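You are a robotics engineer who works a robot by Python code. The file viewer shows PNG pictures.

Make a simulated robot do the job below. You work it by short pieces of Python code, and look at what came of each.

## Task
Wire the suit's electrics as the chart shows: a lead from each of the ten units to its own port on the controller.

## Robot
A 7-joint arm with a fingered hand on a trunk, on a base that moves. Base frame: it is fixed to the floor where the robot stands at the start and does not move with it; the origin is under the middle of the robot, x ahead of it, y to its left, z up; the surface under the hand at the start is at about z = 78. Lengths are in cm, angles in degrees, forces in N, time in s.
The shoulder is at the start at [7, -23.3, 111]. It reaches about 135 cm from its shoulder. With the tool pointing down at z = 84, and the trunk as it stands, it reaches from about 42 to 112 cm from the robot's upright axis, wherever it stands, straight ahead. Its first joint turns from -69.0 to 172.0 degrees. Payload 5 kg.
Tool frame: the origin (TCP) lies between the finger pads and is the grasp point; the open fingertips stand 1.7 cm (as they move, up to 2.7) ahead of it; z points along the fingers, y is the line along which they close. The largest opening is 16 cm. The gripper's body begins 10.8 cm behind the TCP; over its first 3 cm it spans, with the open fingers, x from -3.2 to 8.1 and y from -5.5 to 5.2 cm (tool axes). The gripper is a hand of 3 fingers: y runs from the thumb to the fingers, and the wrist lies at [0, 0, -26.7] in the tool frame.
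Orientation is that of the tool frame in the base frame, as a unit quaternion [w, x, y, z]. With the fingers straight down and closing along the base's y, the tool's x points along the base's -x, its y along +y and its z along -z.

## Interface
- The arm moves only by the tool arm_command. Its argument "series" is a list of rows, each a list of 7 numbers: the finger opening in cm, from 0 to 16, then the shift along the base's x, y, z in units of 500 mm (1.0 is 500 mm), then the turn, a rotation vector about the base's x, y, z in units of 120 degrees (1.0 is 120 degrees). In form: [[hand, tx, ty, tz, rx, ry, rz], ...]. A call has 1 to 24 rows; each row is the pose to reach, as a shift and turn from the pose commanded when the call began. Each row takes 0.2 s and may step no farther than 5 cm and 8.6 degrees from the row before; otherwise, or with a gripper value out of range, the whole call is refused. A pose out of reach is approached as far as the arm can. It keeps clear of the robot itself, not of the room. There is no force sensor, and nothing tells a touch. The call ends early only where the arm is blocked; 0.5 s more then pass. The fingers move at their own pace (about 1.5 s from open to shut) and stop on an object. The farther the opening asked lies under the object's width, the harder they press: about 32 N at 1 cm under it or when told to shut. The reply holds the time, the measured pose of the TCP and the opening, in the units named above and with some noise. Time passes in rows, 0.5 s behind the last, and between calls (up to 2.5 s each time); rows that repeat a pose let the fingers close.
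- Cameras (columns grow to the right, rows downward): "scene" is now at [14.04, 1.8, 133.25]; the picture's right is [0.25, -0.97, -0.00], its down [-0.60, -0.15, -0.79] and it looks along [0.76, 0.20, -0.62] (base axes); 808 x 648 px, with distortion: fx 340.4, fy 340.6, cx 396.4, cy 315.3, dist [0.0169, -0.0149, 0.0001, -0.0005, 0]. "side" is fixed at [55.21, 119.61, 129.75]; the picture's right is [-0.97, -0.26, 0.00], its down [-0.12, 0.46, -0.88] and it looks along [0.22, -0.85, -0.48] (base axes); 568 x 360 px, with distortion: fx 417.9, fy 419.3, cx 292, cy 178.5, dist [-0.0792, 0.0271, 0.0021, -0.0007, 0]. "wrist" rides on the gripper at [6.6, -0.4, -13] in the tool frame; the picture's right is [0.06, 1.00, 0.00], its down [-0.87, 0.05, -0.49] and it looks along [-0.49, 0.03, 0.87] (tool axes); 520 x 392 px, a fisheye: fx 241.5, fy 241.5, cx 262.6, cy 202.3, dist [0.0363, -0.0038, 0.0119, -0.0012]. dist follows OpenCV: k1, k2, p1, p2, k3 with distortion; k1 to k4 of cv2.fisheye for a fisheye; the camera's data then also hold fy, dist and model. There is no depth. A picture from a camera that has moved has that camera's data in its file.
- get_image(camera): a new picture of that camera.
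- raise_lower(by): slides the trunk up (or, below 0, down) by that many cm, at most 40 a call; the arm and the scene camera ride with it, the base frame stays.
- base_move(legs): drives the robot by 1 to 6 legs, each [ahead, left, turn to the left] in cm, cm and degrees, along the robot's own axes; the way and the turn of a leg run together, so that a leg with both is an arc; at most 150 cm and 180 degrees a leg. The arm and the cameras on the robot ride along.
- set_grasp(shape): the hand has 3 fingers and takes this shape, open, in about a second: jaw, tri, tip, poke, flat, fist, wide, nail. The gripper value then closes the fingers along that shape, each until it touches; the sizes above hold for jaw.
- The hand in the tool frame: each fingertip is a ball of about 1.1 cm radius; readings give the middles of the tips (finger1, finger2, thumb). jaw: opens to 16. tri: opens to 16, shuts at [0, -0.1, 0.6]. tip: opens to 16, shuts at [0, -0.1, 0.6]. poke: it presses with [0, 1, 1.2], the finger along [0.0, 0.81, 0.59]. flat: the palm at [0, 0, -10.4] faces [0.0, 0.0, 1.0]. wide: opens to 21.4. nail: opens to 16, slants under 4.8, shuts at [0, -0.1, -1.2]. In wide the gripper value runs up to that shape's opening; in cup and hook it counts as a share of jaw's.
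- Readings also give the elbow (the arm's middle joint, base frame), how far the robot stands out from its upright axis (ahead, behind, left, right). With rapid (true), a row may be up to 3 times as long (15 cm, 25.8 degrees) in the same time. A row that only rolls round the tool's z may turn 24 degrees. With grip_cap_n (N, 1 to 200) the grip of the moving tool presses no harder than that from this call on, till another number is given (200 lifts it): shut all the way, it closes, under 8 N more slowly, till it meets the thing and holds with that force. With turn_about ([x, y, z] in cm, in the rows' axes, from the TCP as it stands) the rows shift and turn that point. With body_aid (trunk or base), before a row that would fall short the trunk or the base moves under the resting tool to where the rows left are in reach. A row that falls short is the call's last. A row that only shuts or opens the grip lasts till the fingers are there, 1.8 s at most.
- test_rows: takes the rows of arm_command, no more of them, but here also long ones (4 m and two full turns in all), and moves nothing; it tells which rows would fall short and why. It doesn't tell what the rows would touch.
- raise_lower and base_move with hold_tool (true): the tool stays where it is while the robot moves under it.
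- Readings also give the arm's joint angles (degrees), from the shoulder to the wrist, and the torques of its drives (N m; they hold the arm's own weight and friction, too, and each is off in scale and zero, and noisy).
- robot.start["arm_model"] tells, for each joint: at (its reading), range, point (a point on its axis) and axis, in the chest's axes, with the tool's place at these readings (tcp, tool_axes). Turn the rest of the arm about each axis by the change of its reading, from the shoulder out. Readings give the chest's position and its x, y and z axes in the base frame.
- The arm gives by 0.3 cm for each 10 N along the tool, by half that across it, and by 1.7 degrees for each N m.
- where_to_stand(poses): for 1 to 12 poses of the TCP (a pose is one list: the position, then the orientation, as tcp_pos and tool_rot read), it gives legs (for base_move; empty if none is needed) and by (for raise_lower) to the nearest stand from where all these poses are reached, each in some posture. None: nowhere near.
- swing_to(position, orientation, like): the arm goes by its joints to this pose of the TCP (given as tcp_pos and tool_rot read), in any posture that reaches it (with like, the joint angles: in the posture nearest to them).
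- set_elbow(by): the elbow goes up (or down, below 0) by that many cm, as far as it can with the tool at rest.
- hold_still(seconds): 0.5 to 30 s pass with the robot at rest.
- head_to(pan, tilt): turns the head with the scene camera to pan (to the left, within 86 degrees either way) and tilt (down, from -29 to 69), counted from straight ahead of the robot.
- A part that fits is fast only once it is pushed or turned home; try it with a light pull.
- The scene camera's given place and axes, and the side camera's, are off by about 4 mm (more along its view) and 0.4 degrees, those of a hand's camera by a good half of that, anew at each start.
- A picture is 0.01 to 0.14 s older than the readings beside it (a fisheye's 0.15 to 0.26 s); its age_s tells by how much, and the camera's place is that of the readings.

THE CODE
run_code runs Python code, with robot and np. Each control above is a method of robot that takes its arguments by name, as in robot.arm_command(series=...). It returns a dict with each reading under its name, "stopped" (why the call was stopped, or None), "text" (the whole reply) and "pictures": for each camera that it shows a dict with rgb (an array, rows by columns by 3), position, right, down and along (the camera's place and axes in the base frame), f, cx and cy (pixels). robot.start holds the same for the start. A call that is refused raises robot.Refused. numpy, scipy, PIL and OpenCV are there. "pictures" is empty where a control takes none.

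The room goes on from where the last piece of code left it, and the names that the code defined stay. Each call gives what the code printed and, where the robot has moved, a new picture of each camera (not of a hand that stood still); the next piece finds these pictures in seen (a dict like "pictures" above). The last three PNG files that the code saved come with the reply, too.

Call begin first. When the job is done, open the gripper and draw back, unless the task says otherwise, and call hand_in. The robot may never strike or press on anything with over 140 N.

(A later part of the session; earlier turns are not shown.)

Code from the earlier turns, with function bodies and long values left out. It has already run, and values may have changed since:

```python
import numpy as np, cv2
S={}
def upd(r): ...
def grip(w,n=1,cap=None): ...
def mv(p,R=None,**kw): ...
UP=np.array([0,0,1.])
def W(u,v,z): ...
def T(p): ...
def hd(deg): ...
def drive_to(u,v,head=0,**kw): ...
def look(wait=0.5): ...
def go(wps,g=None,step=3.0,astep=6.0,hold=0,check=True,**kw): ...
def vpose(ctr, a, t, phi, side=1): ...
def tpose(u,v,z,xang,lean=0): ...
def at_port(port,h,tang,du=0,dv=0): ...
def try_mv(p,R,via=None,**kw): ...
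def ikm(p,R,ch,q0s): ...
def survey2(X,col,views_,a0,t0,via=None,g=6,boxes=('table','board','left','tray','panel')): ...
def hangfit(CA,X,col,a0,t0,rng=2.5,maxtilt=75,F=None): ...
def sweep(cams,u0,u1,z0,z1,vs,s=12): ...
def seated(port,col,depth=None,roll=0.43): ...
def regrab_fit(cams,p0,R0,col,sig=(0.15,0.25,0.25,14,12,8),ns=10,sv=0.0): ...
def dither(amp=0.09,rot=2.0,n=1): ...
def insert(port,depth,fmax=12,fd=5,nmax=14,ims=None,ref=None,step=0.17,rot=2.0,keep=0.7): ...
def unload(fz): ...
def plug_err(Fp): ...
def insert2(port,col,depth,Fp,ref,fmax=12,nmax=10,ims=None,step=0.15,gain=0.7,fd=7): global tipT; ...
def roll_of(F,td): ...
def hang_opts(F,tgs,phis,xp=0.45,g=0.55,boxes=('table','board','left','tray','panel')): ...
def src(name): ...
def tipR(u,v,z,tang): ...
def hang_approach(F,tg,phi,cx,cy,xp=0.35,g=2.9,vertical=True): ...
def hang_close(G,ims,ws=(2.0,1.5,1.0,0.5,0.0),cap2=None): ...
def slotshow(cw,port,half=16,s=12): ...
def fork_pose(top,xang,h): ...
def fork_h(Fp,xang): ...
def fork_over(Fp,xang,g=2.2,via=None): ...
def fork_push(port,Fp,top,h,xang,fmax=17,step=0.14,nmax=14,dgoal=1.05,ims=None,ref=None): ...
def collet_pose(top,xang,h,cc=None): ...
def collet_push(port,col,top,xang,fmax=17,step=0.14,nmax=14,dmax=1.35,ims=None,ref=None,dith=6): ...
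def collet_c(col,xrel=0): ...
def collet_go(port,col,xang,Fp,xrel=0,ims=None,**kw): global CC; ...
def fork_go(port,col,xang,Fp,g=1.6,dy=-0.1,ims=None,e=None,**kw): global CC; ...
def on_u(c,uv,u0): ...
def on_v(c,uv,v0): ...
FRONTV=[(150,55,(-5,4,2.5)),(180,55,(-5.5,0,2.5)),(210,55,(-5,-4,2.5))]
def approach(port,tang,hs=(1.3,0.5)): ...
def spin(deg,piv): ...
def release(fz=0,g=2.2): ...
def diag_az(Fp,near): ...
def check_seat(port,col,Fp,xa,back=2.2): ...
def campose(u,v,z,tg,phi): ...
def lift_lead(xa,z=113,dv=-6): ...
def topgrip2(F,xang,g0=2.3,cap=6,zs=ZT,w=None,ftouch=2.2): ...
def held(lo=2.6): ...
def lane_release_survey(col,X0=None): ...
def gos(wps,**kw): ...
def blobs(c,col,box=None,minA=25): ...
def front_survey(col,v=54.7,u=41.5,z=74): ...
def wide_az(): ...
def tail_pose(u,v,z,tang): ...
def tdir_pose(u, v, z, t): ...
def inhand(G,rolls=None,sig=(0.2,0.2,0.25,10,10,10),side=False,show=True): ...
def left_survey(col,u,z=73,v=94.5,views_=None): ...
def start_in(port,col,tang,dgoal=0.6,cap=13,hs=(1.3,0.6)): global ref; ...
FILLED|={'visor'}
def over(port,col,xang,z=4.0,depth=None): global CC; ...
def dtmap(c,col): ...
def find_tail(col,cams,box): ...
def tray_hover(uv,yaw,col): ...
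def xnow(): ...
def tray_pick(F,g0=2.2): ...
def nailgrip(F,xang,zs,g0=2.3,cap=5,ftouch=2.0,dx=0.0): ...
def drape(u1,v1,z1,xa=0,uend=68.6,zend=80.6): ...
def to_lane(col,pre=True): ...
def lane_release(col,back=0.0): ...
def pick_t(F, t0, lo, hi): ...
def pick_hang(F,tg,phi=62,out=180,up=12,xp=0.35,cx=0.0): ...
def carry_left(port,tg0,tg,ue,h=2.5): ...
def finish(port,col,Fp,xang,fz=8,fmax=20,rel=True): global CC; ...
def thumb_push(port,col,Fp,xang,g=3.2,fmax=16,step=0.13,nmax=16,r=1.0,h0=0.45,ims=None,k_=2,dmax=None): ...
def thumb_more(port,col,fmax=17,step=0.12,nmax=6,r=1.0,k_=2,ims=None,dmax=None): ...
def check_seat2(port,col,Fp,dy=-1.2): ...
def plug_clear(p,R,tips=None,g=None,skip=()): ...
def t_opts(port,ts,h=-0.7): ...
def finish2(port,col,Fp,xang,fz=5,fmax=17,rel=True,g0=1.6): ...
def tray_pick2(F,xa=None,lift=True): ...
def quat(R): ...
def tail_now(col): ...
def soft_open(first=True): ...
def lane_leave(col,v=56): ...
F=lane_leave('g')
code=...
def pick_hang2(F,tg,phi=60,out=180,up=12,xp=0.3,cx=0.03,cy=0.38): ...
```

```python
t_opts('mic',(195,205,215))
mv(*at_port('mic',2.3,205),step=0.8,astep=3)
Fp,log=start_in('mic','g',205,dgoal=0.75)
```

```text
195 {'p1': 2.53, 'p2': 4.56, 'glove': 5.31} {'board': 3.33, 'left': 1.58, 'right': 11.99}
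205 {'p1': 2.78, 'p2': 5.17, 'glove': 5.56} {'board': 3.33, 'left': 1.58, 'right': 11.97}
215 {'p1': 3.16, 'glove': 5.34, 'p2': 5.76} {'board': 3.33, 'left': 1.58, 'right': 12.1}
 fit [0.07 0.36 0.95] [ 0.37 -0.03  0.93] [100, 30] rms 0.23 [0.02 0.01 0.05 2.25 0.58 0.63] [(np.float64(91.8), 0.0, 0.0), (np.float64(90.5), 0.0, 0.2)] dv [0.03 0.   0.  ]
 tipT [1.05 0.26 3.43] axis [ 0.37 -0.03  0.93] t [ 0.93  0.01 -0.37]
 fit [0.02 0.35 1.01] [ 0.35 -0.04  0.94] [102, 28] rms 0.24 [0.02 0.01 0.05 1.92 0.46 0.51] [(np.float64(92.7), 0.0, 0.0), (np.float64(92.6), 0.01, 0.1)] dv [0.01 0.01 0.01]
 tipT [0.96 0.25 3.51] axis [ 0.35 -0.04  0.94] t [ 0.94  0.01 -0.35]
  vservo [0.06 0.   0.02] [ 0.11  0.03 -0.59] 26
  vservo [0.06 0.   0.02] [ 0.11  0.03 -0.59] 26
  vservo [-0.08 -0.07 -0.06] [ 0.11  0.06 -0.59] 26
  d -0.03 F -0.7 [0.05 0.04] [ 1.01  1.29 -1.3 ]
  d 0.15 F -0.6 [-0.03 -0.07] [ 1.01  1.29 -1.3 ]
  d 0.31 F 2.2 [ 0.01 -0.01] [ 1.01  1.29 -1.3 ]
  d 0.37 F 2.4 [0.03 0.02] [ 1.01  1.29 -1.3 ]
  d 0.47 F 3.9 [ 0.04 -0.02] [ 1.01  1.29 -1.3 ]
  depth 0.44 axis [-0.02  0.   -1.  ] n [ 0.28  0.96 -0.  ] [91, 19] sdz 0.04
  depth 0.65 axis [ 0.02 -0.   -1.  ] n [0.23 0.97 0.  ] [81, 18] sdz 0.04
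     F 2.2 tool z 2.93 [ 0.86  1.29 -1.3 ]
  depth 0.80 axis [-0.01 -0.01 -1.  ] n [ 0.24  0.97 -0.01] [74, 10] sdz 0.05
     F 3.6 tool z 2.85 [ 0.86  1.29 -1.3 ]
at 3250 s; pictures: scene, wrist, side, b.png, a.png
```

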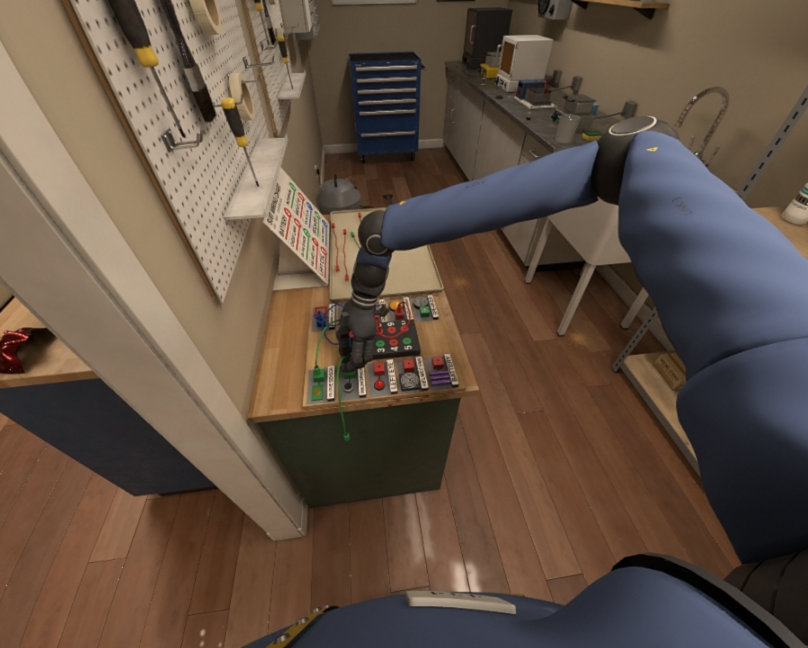

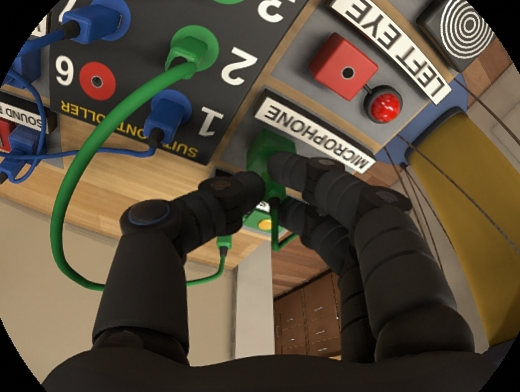

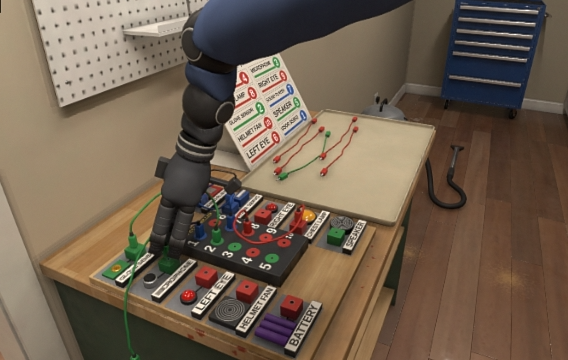

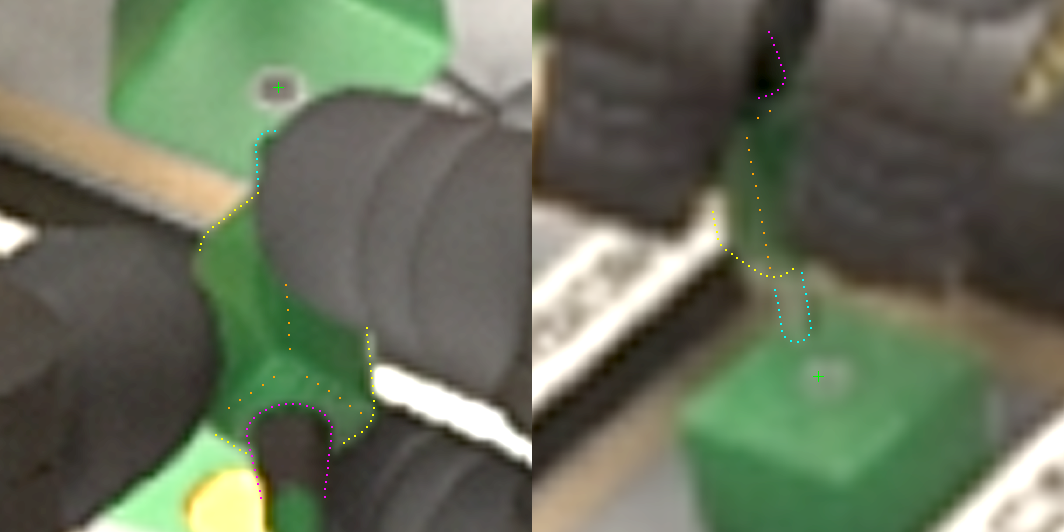

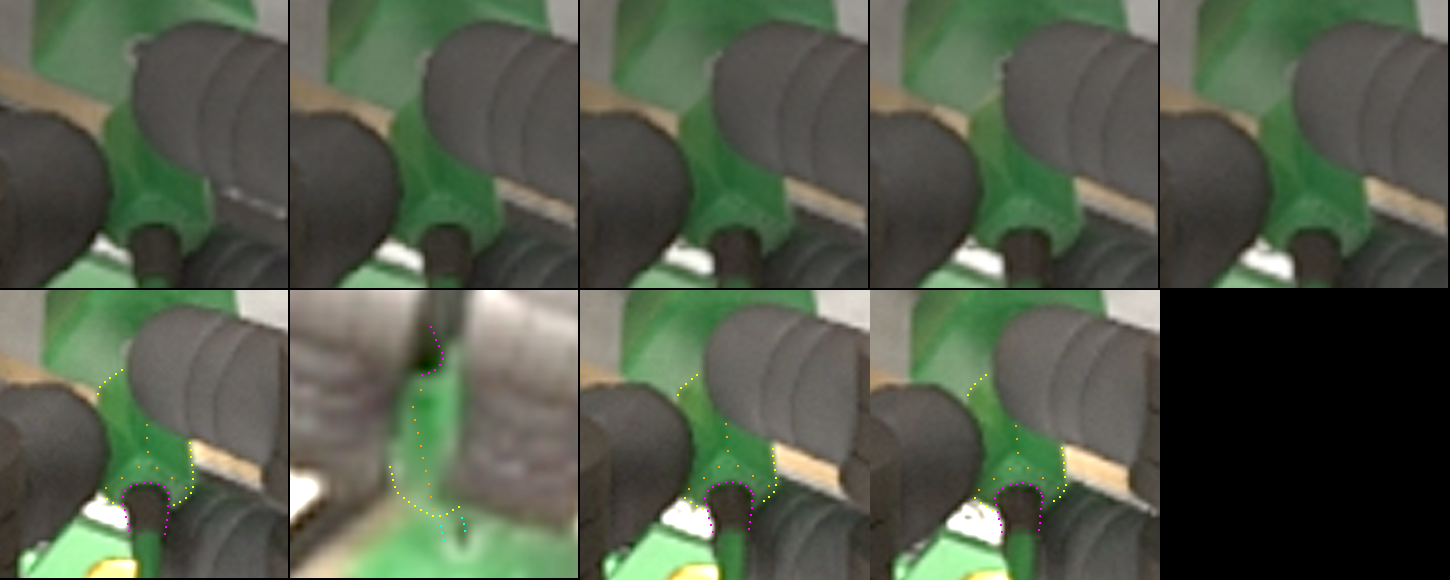

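```python
Fp,log=finish2('mic','g',Fp,205,fz=3,g0=2.0)
```

```text
depth 0.70 axis [ 0.   -0.02 -1.  ] n [ 0.17  0.98 -0.02] [109, 37] sdz 0.07
  depth 0.69 axis [-0.   -0.02 -1.  ] n [ 0.37  0.93 -0.02] [99, 35] sdz 0.08
  depth 0.71 axis [ 0.   -0.01 -1.  ] n [ 0.11  0.99 -0.01] [110, 35] sdz 0.07
  d 0.33 F -0.6 [0.06 0.  ] [ 0.   -2.86  0.43]
  d 0.47 F 1.8 [0.02 0.03] [-0.01 -2.76  0.48]
  d 0.49 F 2.9 [ 0.05 -0.  ] [-0.05 -2.8   0.49]
  d 0.50 F 4.9 [-0.   -0.01] [-0.02 -2.78  0.4 ]
  d 0.58 F 6.2 [-0.03 -0.04] [ 0.03 -2.81  0.46]
  d 0.90 F 5.2 [-0.04  0.04] [ 0.03 -2.81  0.46]
  d 0.95 F 5.0 [-0.02 -0.04] [ 0.03 -2.81  0.46]
  d 0.98 F 7.1 [ 0.01 -0.03] [ 0.03 -2.81  0.46]
  d 1.06 F 8.1 [0.   0.03] [ 0.   -2.74  0.49]
  d 1.05 F 11.8 [ 0.05 -0.  ] [ 0.   -2.74  0.49]
  d 0.99 F 18.3 [ 0.1  -0.05] [-0.02 -2.78  0.45]
  depth 1.28 axis [-0.01  0.01 -1.  ] n [-0.15  0.99  0.01] [106, 23] sdz 0.07
  depth 1.27 axis [-0.01  0.01 -1.  ] n [ 0.98  0.2  -0.01] [107, 23] sdz 0.07
  depth 1.26 axis [-0.01  0.01 -1.  ] n [ 0.98  0.18 -0.01] [107, 23] sdz 0.07
[75, 63, 76]
at 3282 s; pictures: scene, wrist, side, a.png, b.png
```

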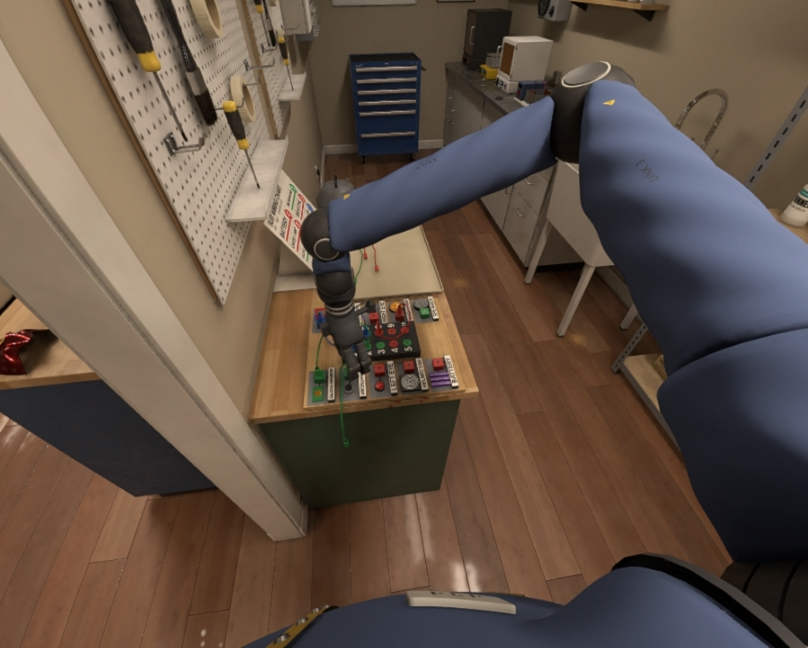

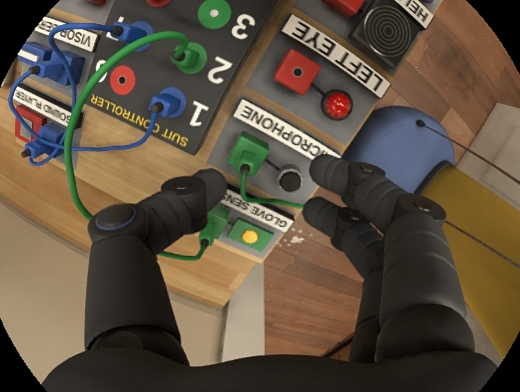

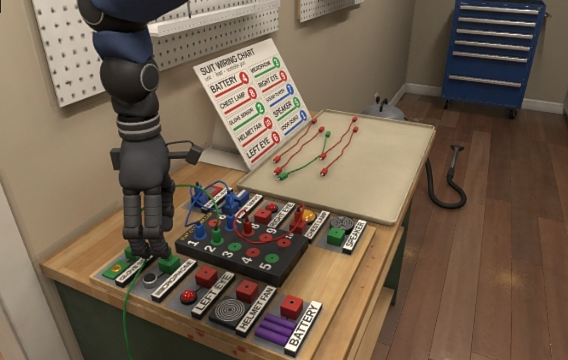

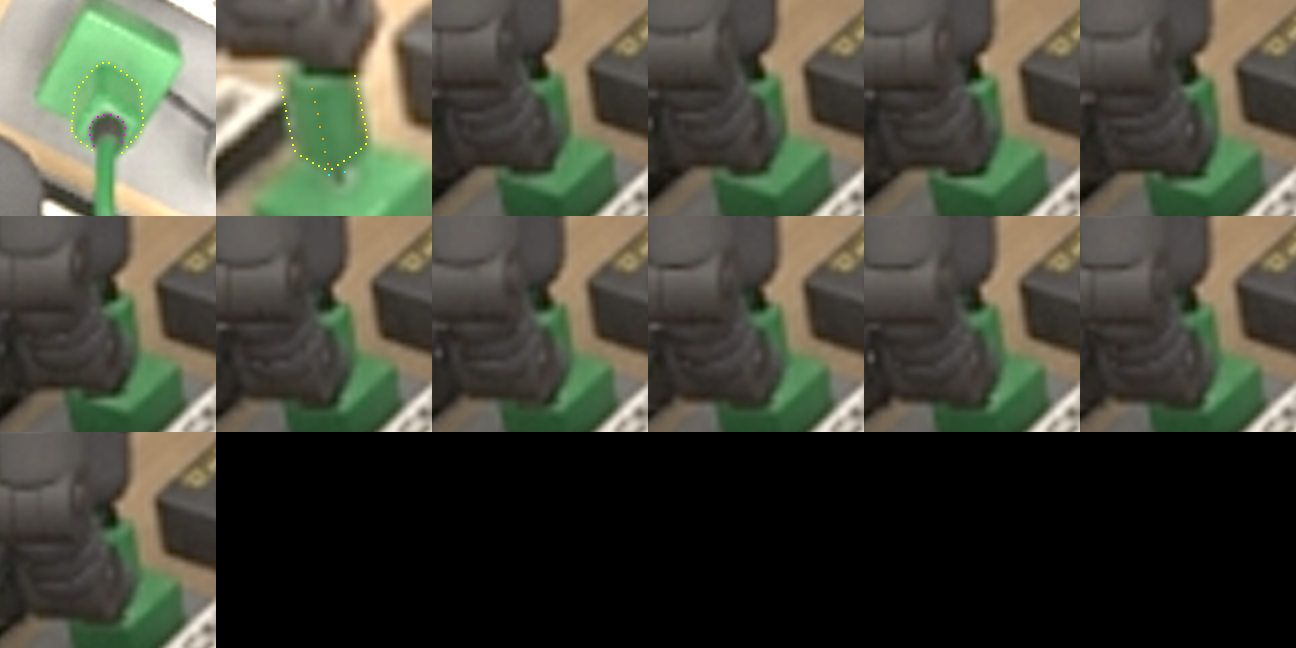

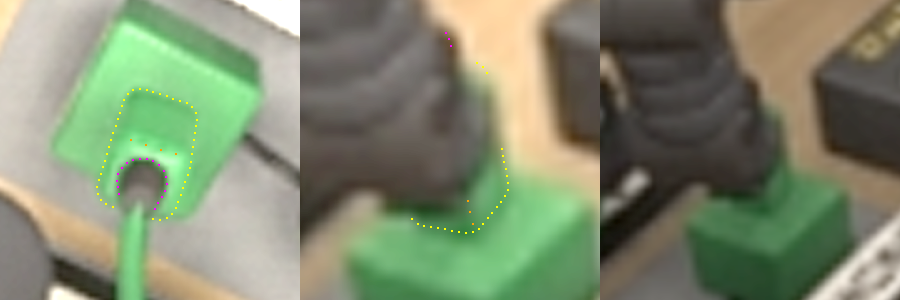

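```python
FILLED.add('mic')
gos([(S['cp']+UP*14,S['cR']),tpose(64,70,106,140)],step=2.5,g=3.2)
drive_to(70,137,-90,hold_tool=True); S['off']=np.zeros(3); print(S['r']['chest position'])
F=tray_hover((66.3,36.9),90,'r')
```

```text
base [ 70.43 136.83   0.  ] -89.9 tcp [ 63.93  69.87 106.04]
[91.1, 122.61, 135.88]
 flat [66.37 36.85 79.17] yaw 91.8 pitch 0.8 [148] rms 0.17 127.1
at 3297 s; pictures: scene, wrist, side, a.png
```

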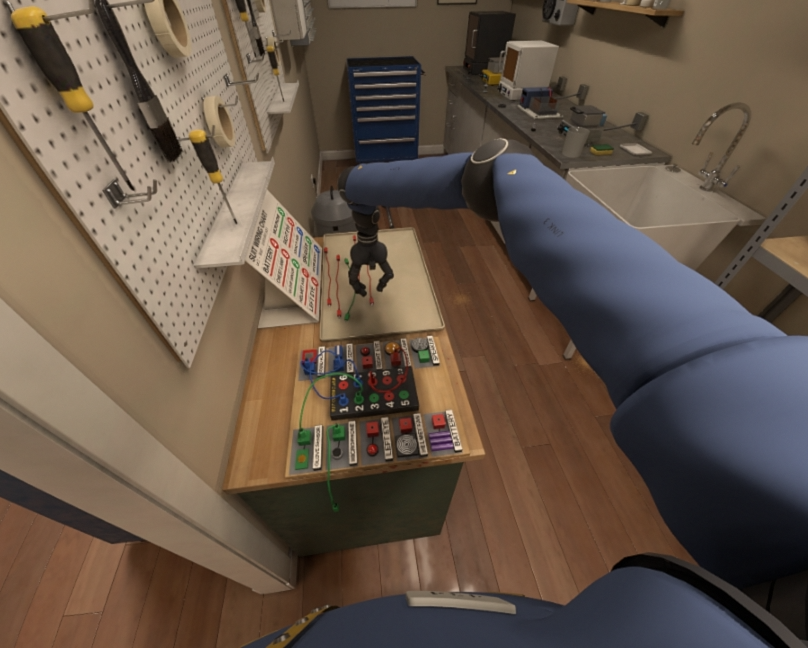

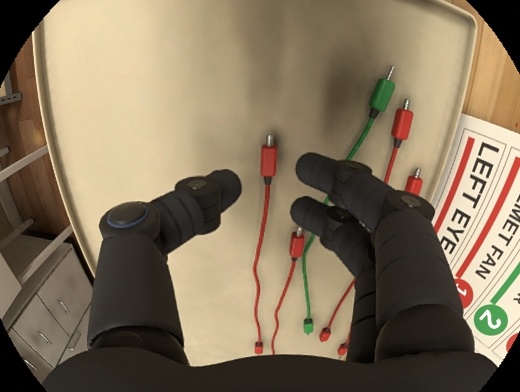

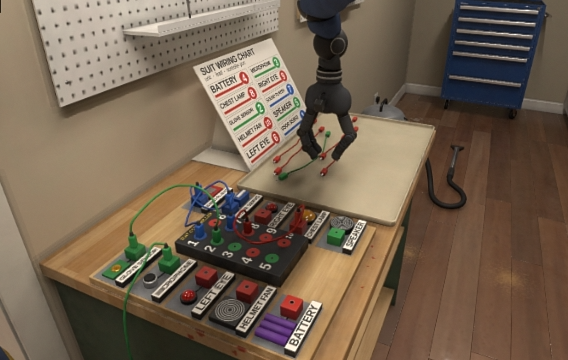

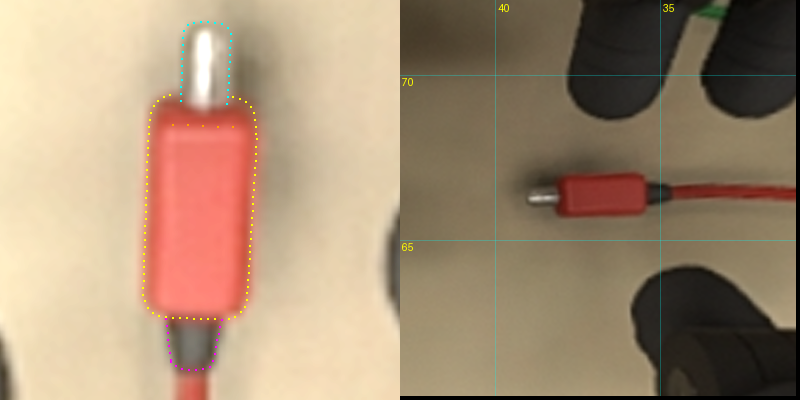

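```python
code='''
def lane_set(col,ue=70.3):
    to_lane(col); mv(*tpose(ue,54.0,80.05,0),step=0.4); upd(robot.hold_still(seconds=1.5)); return tail_now(col)
'''
open('lib20.py','a').write(code); exec(code)
if tray_pick2(F): XL=lane_set('r')
```

```text
nail k 8 f 2.5 z -0.29 [[1.41, -1.19], [1.56, -1.22], [-1.74, -1.37]] [[1.44, -1.09], [1.37, -1.2], [-1.77, -1.4]]
[ 1.3   1.37 -1.73]
 tail [39.16 54.56 84.65] 0.44991183336459173 0.39825579940012157
[ 1.41  1.57 -1.69]
 tail [40.61 57.21 76.79] 0.42 0.51
at 3359 s; pictures: scene, wrist, side, b.png, a.png
```

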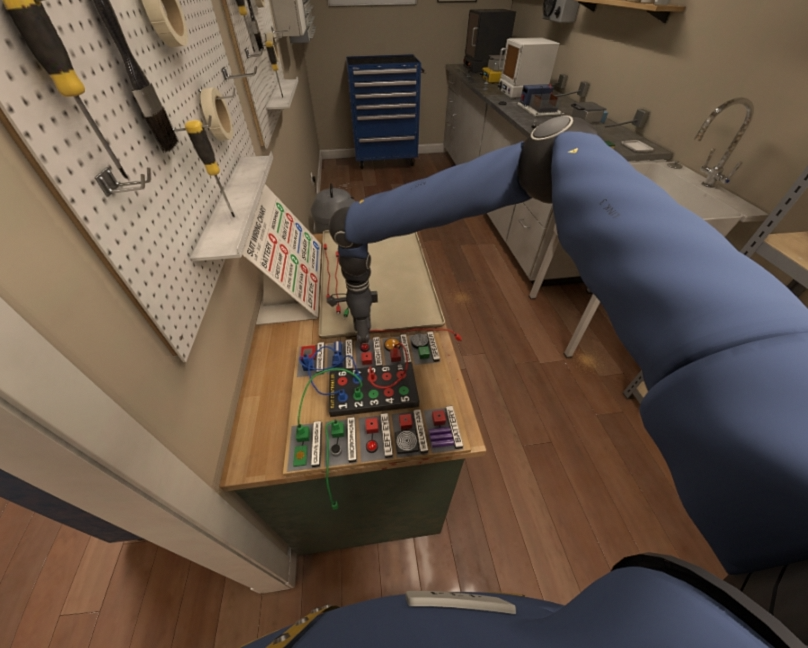

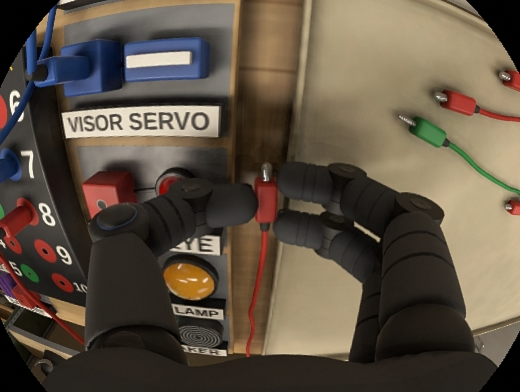

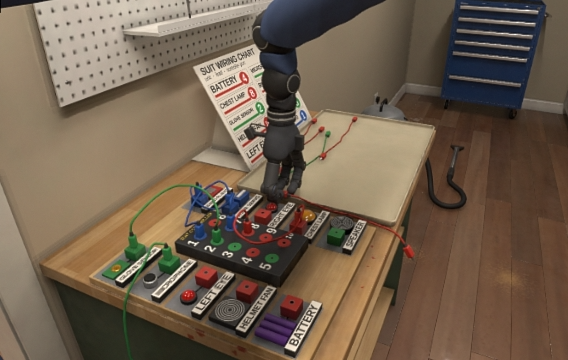

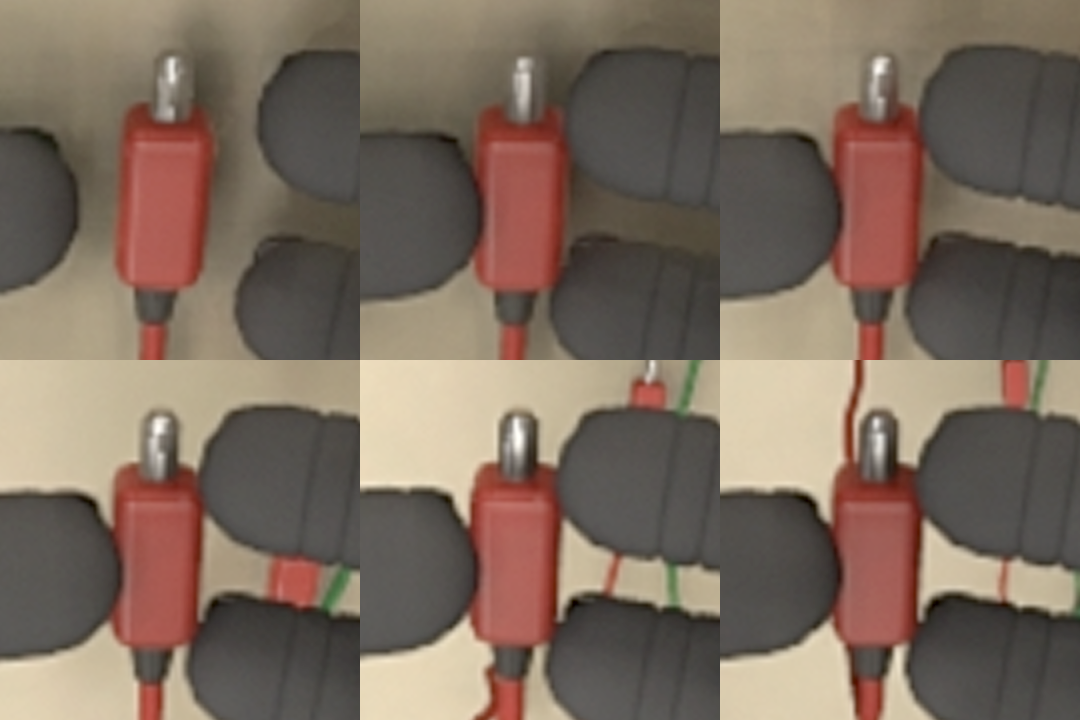

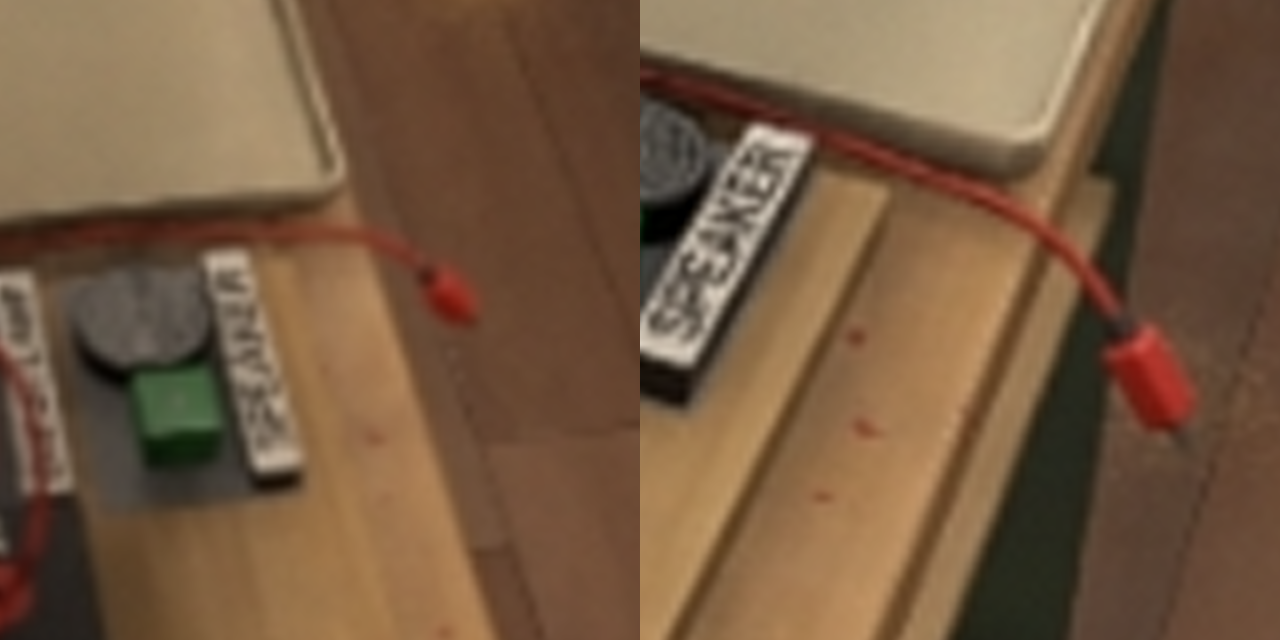

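```python
mv(*tpose(71.0,54.0,80.05,0),step=0.3); upd(robot.hold_still(seconds=1.5)); soft_open(); upd(robot.hold_still(seconds=1)); XL=tail_now('r')
F=lane_leave('r'); print(pick_t(F,190,160,215)); hang_opts(F,(165,175,185,195,205),(54,60))
```

```text
g 1.20 [ 1.54  1.57 -1.92]
 g 1.52 [ 1.68  1.68 -2.1 ]
 g 1.85 [ 1.76  1.9  -2.31]
 g 2.20 [ 2.06  2.12 -2.32]
 tail [40.81 57.15 76.85] 0.42 0.50
(252.0, 197.0) 8.595000267028809 [41.2  54.87 75.15]
 plug [40.81 54.81 74.84] a [-0.56  0.05 -0.83] w [-0.24 -0.97  0.1 ] [139, 150, 151] rms 0.26 sd [0.06 0.04 0.04 1.37 0.55 0.32] [371, 370, 370, 361, 358]
(207.16629385612924, np.float64(207.16629385612924))
165 roll -1 [(54, -0.55, 0.0, 0.09), (60, -0.85, 0.0, 0.13)]
175 roll 11 [(54, 0.24, -0.04, 0.13), (60, -0.08, 0.0, 0.16)]
185 roll 23 [(54, 0.81, -0.02, 0.25), (60, 0.61, 0.04, 0.28)]
195 roll 35 [(54, 0.69, 0.02, 0.36), (60, 0.22, 0.04, 0.4)]
205 roll 46 [(54, -0.5, 0.0, 0.39), (60, -0.84, 0.0, 0.43)]
at 3387 s; pictures: scene, wrist, side, b.png, a.png
```

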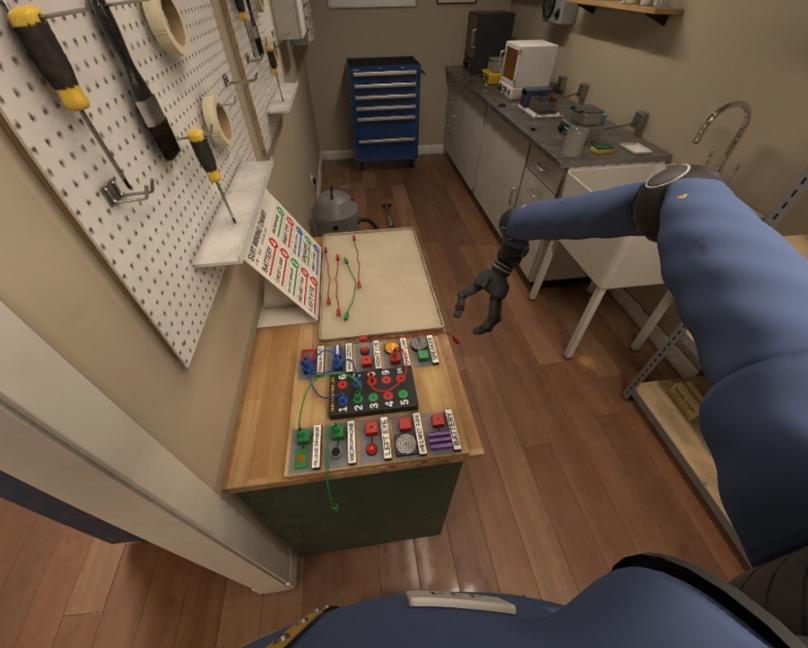

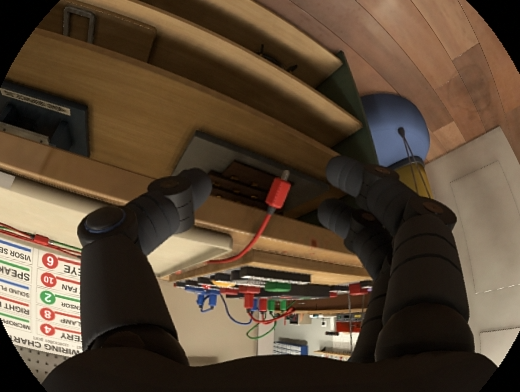

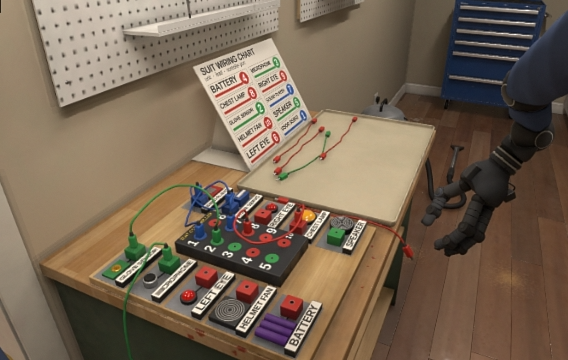

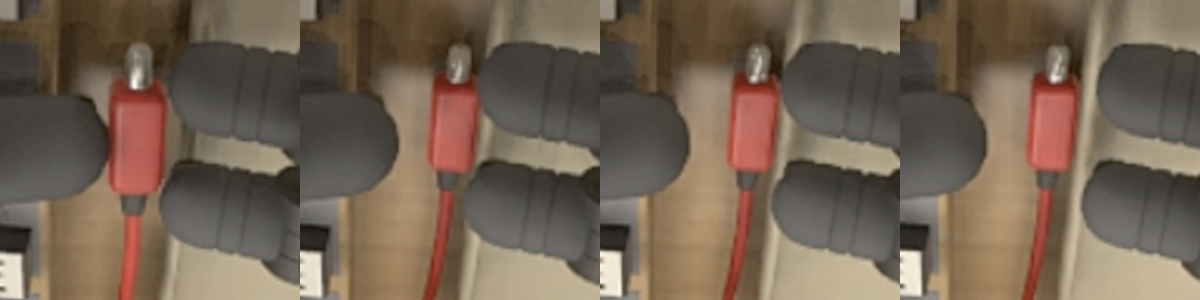

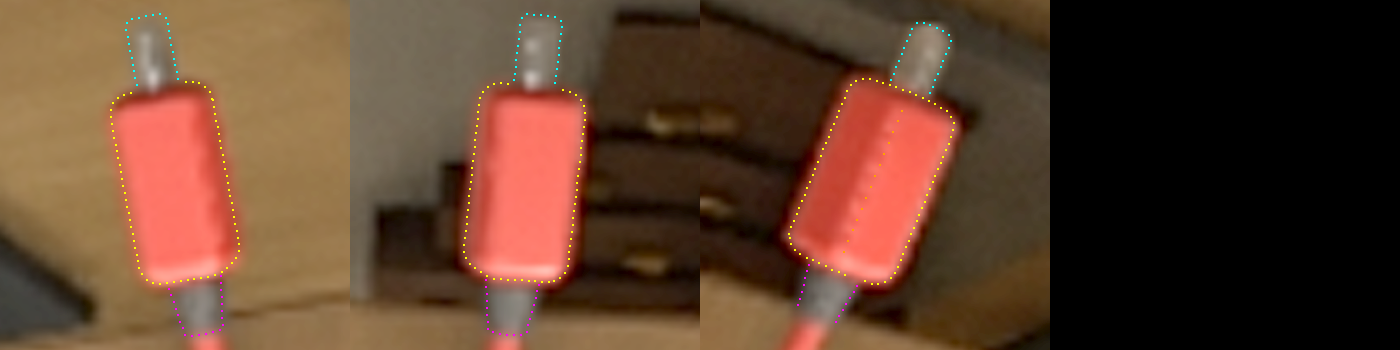

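```python
hang_opts(F,(191,193),(55,57))
G=pick_hang2(F,192,phi=56,cy=0.35,xp=0.35)
```

```text
191 roll 30 [(55, 0.96, 0.02, 0.33), (57, 0.86, 0.04, 0.34)]
193 roll 32 [(55, 0.83, 0.02, 0.36), (57, 0.67, 0.04, 0.36)]
 refit [40.94 54.84 74.82] [-0.57  0.05 -0.82] [-0.22 -0.97  0.09] [184, 138, 151, 152] 0.24
 in hand [0.27 0.34 0.94] a [ 0.58 -0.01  0.82] w [ 0.34 -0.9  -0.25] [215] rms 0.19 [(np.float64(155.5), 0.0, 0.0), (np.float64(155.5), 0.0, 0.0), (np.float64(155.5), 0.0, 0.0)]
 want [0.22 0.35 0.82]
1.7 [ 1.93  1.83 -1.94]
1.2 [ 1.56  1.48 -1.4 ]
0.7 [ 1.49  1.38 -1.4 ]
0.0 [ 1.49  1.38 -1.52]
[ 1.45  1.35 -1.45]
 in hand [0.23 0.32 1.1 ] a [ 0.56 -0.03  0.83] w [ 0.39 -0.87 -0.3 ] [152] rms 0.24 [(np.float64(108.1), 0.0, 0.0), (np.float64(108.0), 0.14, 8.1), (np.float64(107.9), 0.13, 8.1), (np.float64(107.9), 0.13, 8.1), (np.float64(107.6), 0.0, 0.1)]
 in hand [0.23 0.31 1.07] a [ 0.55 -0.04  0.83] w [ 0.38 -0.88 -0.29] [132] [101, 98, 96, 96] [ 1.45  1.38 -1.38]
 tipT [1.46 0.23 2.92] axis [ 0.55 -0.04  0.83] t [ 0.83  0.03 -0.55]
at 3405 s; pictures: scene, wrist, side, a.png
```

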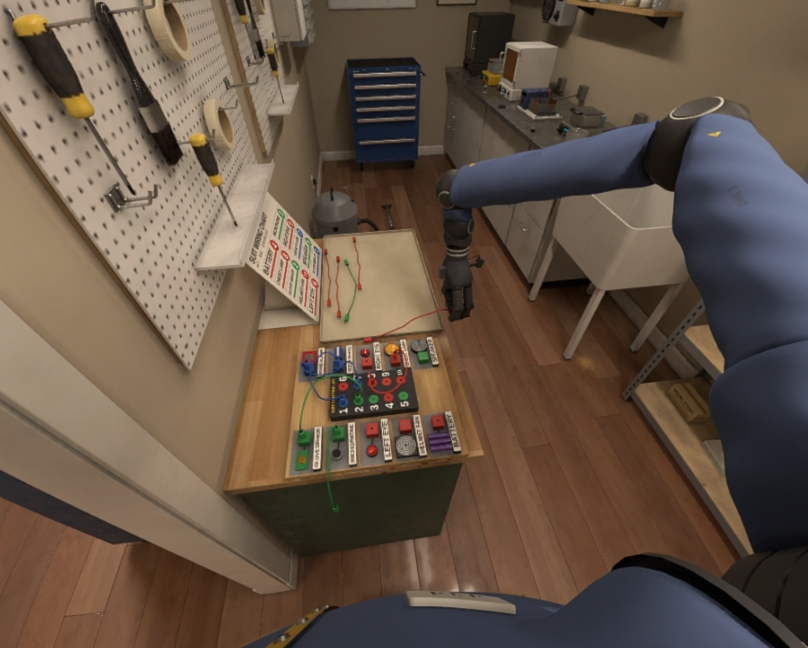

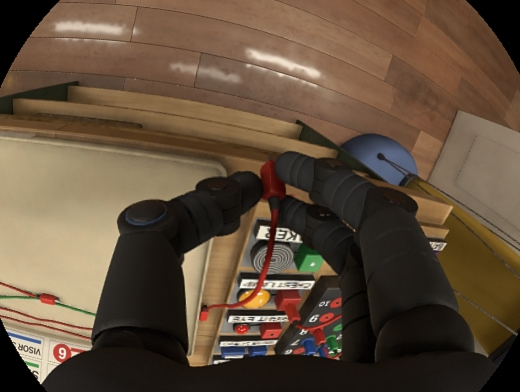

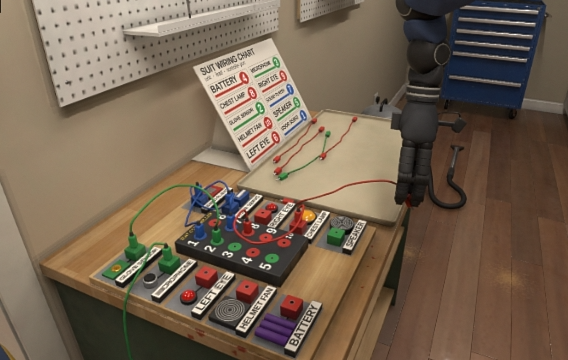

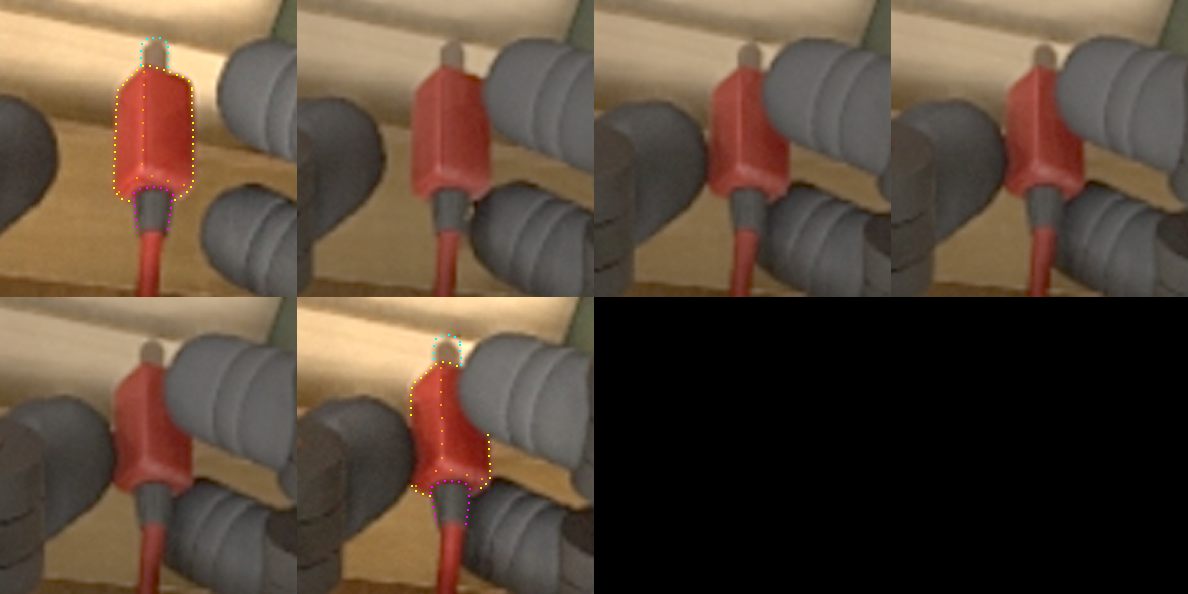

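```python
G=carry_left('leye',192,208,64); t_opts('leye',(195,205,215),h=-0.55)
```

```text
base [ 72.25 152.64   0.  ] -90.0 tcp [ 57.97  71.57 123.21]
[[1.52, 1.45, 0.61], [-1.51, 1.42, 0.61], [-0.04, -1.38, 0.35]]
 in hand [0.25 0.32 1.03] a [ 0.52 -0.07  0.85] w [ 0.33 -0.9  -0.28] [155, 14] [141, 138, 137, 131] [ 1.45  1.42 -1.38]
 tipT [1.4  0.16 2.92] axis [ 0.52 -0.07  0.85] t [ 0.86  0.05 -0.52]
 fit [0.26 0.32 1.02] [ 0.52 -0.07  0.85] [157, 15] rms 0.25 [0.02 0.01 0.05 1.14 0.53 0.4 ] [(np.float64(140.7), 0.0, 0.0), (np.float64(140.7), 0.0, 0.0)] dv [0.   0.01 0.01]
 tipT [1.41 0.16 2.92] axis [ 0.52 -0.07  0.85] t [ 0.86  0.04 -0.51]
t 3444.1 p [82.84 70.72 87.75] err [ 0.02 -0.13 -0.07] [-0.14 -0.02 -0.02] q [  88.9   33.6 -111.9   97.2  -49.8   24.6  -52.3] g 0.76
195 {'p2': 3.18, 'p8': 4.94, 'mic': 5.43} {'board': 3.01, 'left': 1.26, 'right': 11.15}
205 {'p2': 2.51, 'p8': 4.95, 'p7': 5.26} {'board': 3.01, 'left': 1.26, 'right': 11.07}
215 {'p2': 2.02, 'p1': 4.5, 'p7': 5.03} {'board': 3.01, 'left': 1.26, 'right': 11.15}
at 3445 s; pictures: scene, wrist, side, b.png, c.png
```

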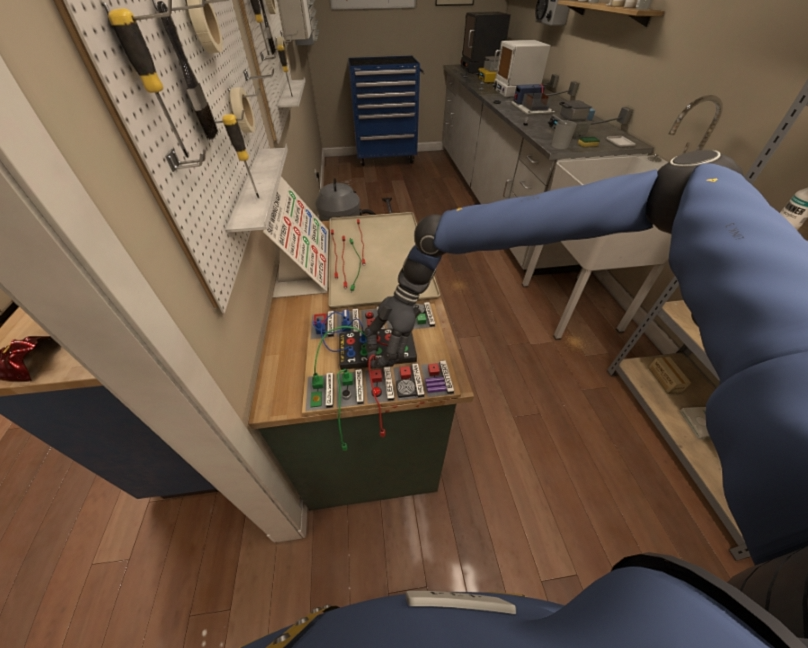

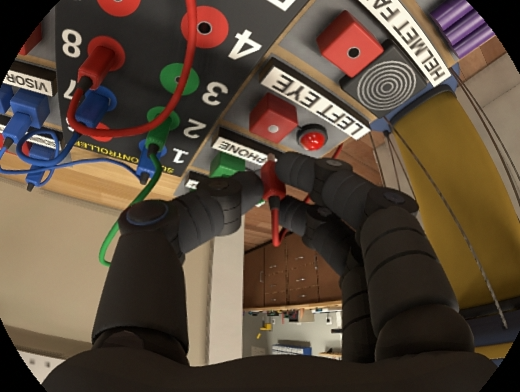

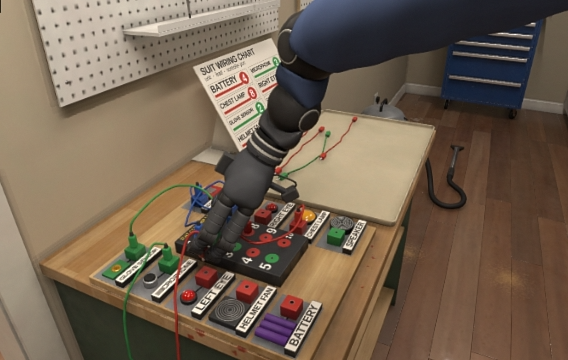

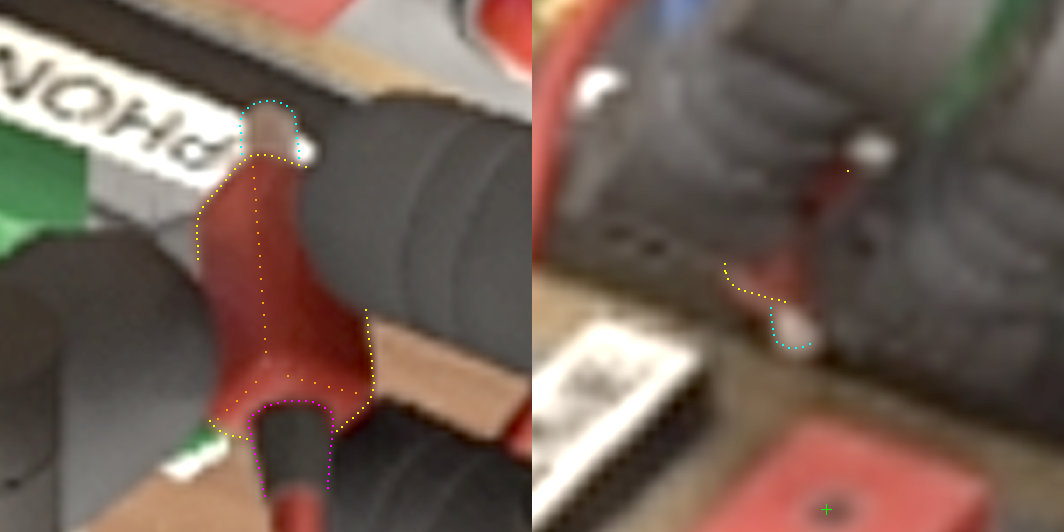

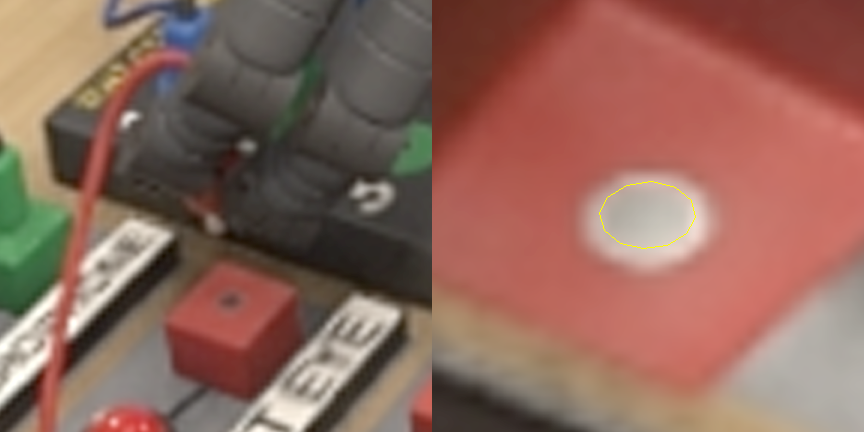

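```python
mv(*at_port('leye',2.3,205),step=0.8,astep=3)
Fp,log=start_in('leye','r',205,dgoal=0.55)
```

```text
fit [0.24 0.31 1.  ] [ 0.49 -0.08  0.87] [143, 16] rms 0.24 [0.02 0.01 0.05 1.34 0.5  0.38] [(np.float64(123.5), 0.0, 0.0), (np.float64(123.5), 0.0, 0.0)] dv [0.01 0.01 0.01]
 tipT [1.33 0.14 2.93] axis [ 0.49 -0.08  0.87] t [ 0.87  0.04 -0.49]
 fit [0.24 0.3  0.98] [ 0.48 -0.08  0.87] [130, 10] rms 0.25 [0.02 0.01 0.05 1.37 0.49 0.4 ] [(np.float64(114.0), 0.0, 0.0), (np.float64(113.7), 0.0, 0.1)] dv [0.01 0.01 0.01]
 tipT [1.31 0.12 2.92] axis [ 0.48 -0.08  0.87] t [ 0.88  0.04 -0.48]
  vservo [ 0.03 -0.05 -0.06] [ 0.    0.12 -0.28] 29
  vservo [-0.02 -0.03 -0.  ] [ 0.02  0.12 -0.27] 29
  d -0.07 F 0.9 [0.03 0.02] [ 1.45  1.47 -1.38]
  d 0.05 F 2.6 [0.05 0.01] [ 1.45  1.41 -1.38]
  d 0.20 F 4.1 [ 0.04 -0.04] [ 1.45  1.41 -1.38]
  d 0.35 F 4.3 [-0.02 -0.08] [ 1.45  1.41 -1.38]
  d 0.50 F 4.1 [-0.03 -0.  ] [ 1.4   1.41 -1.38]
  depth 0.45 axis [-0.03 -0.   -1.  ] n [-1.   -0.04  0.03] [103, 6] sdz 0.04
  depth 0.51 axis [ 0.04 -0.03 -1.  ] n [-1.   -0.04 -0.04] [102, 5] sdz 0.04
     F 6.2 tool z 2.55 [ 1.4   1.41 -1.16]
  depth 0.49 axis [ 0.07 -0.   -1.  ] n [-1.   -0.06 -0.07] [95, 8] sdz 0.04
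     F 7.9 tool z 2.48 [ 1.4   1.41 -1.16]
  depth 0.47 axis [ 0.04 -0.01 -1.  ] n [-1.   -0.06 -0.04] [95, 9] sdz 0.04
     F 7.7 tool z 2.41 [ 1.41  1.41 -1.2 ]
  depth 0.70 axis [ 0.03 -0.02 -1.  ] n [-1.   -0.05 -0.03] [95, 10] sdz 0.04
     F 5.6 tool z 2.15 [ 1.41  1.41 -1.03]
at 3473 s; pictures: scene, wrist, side, b.png, a.png
```

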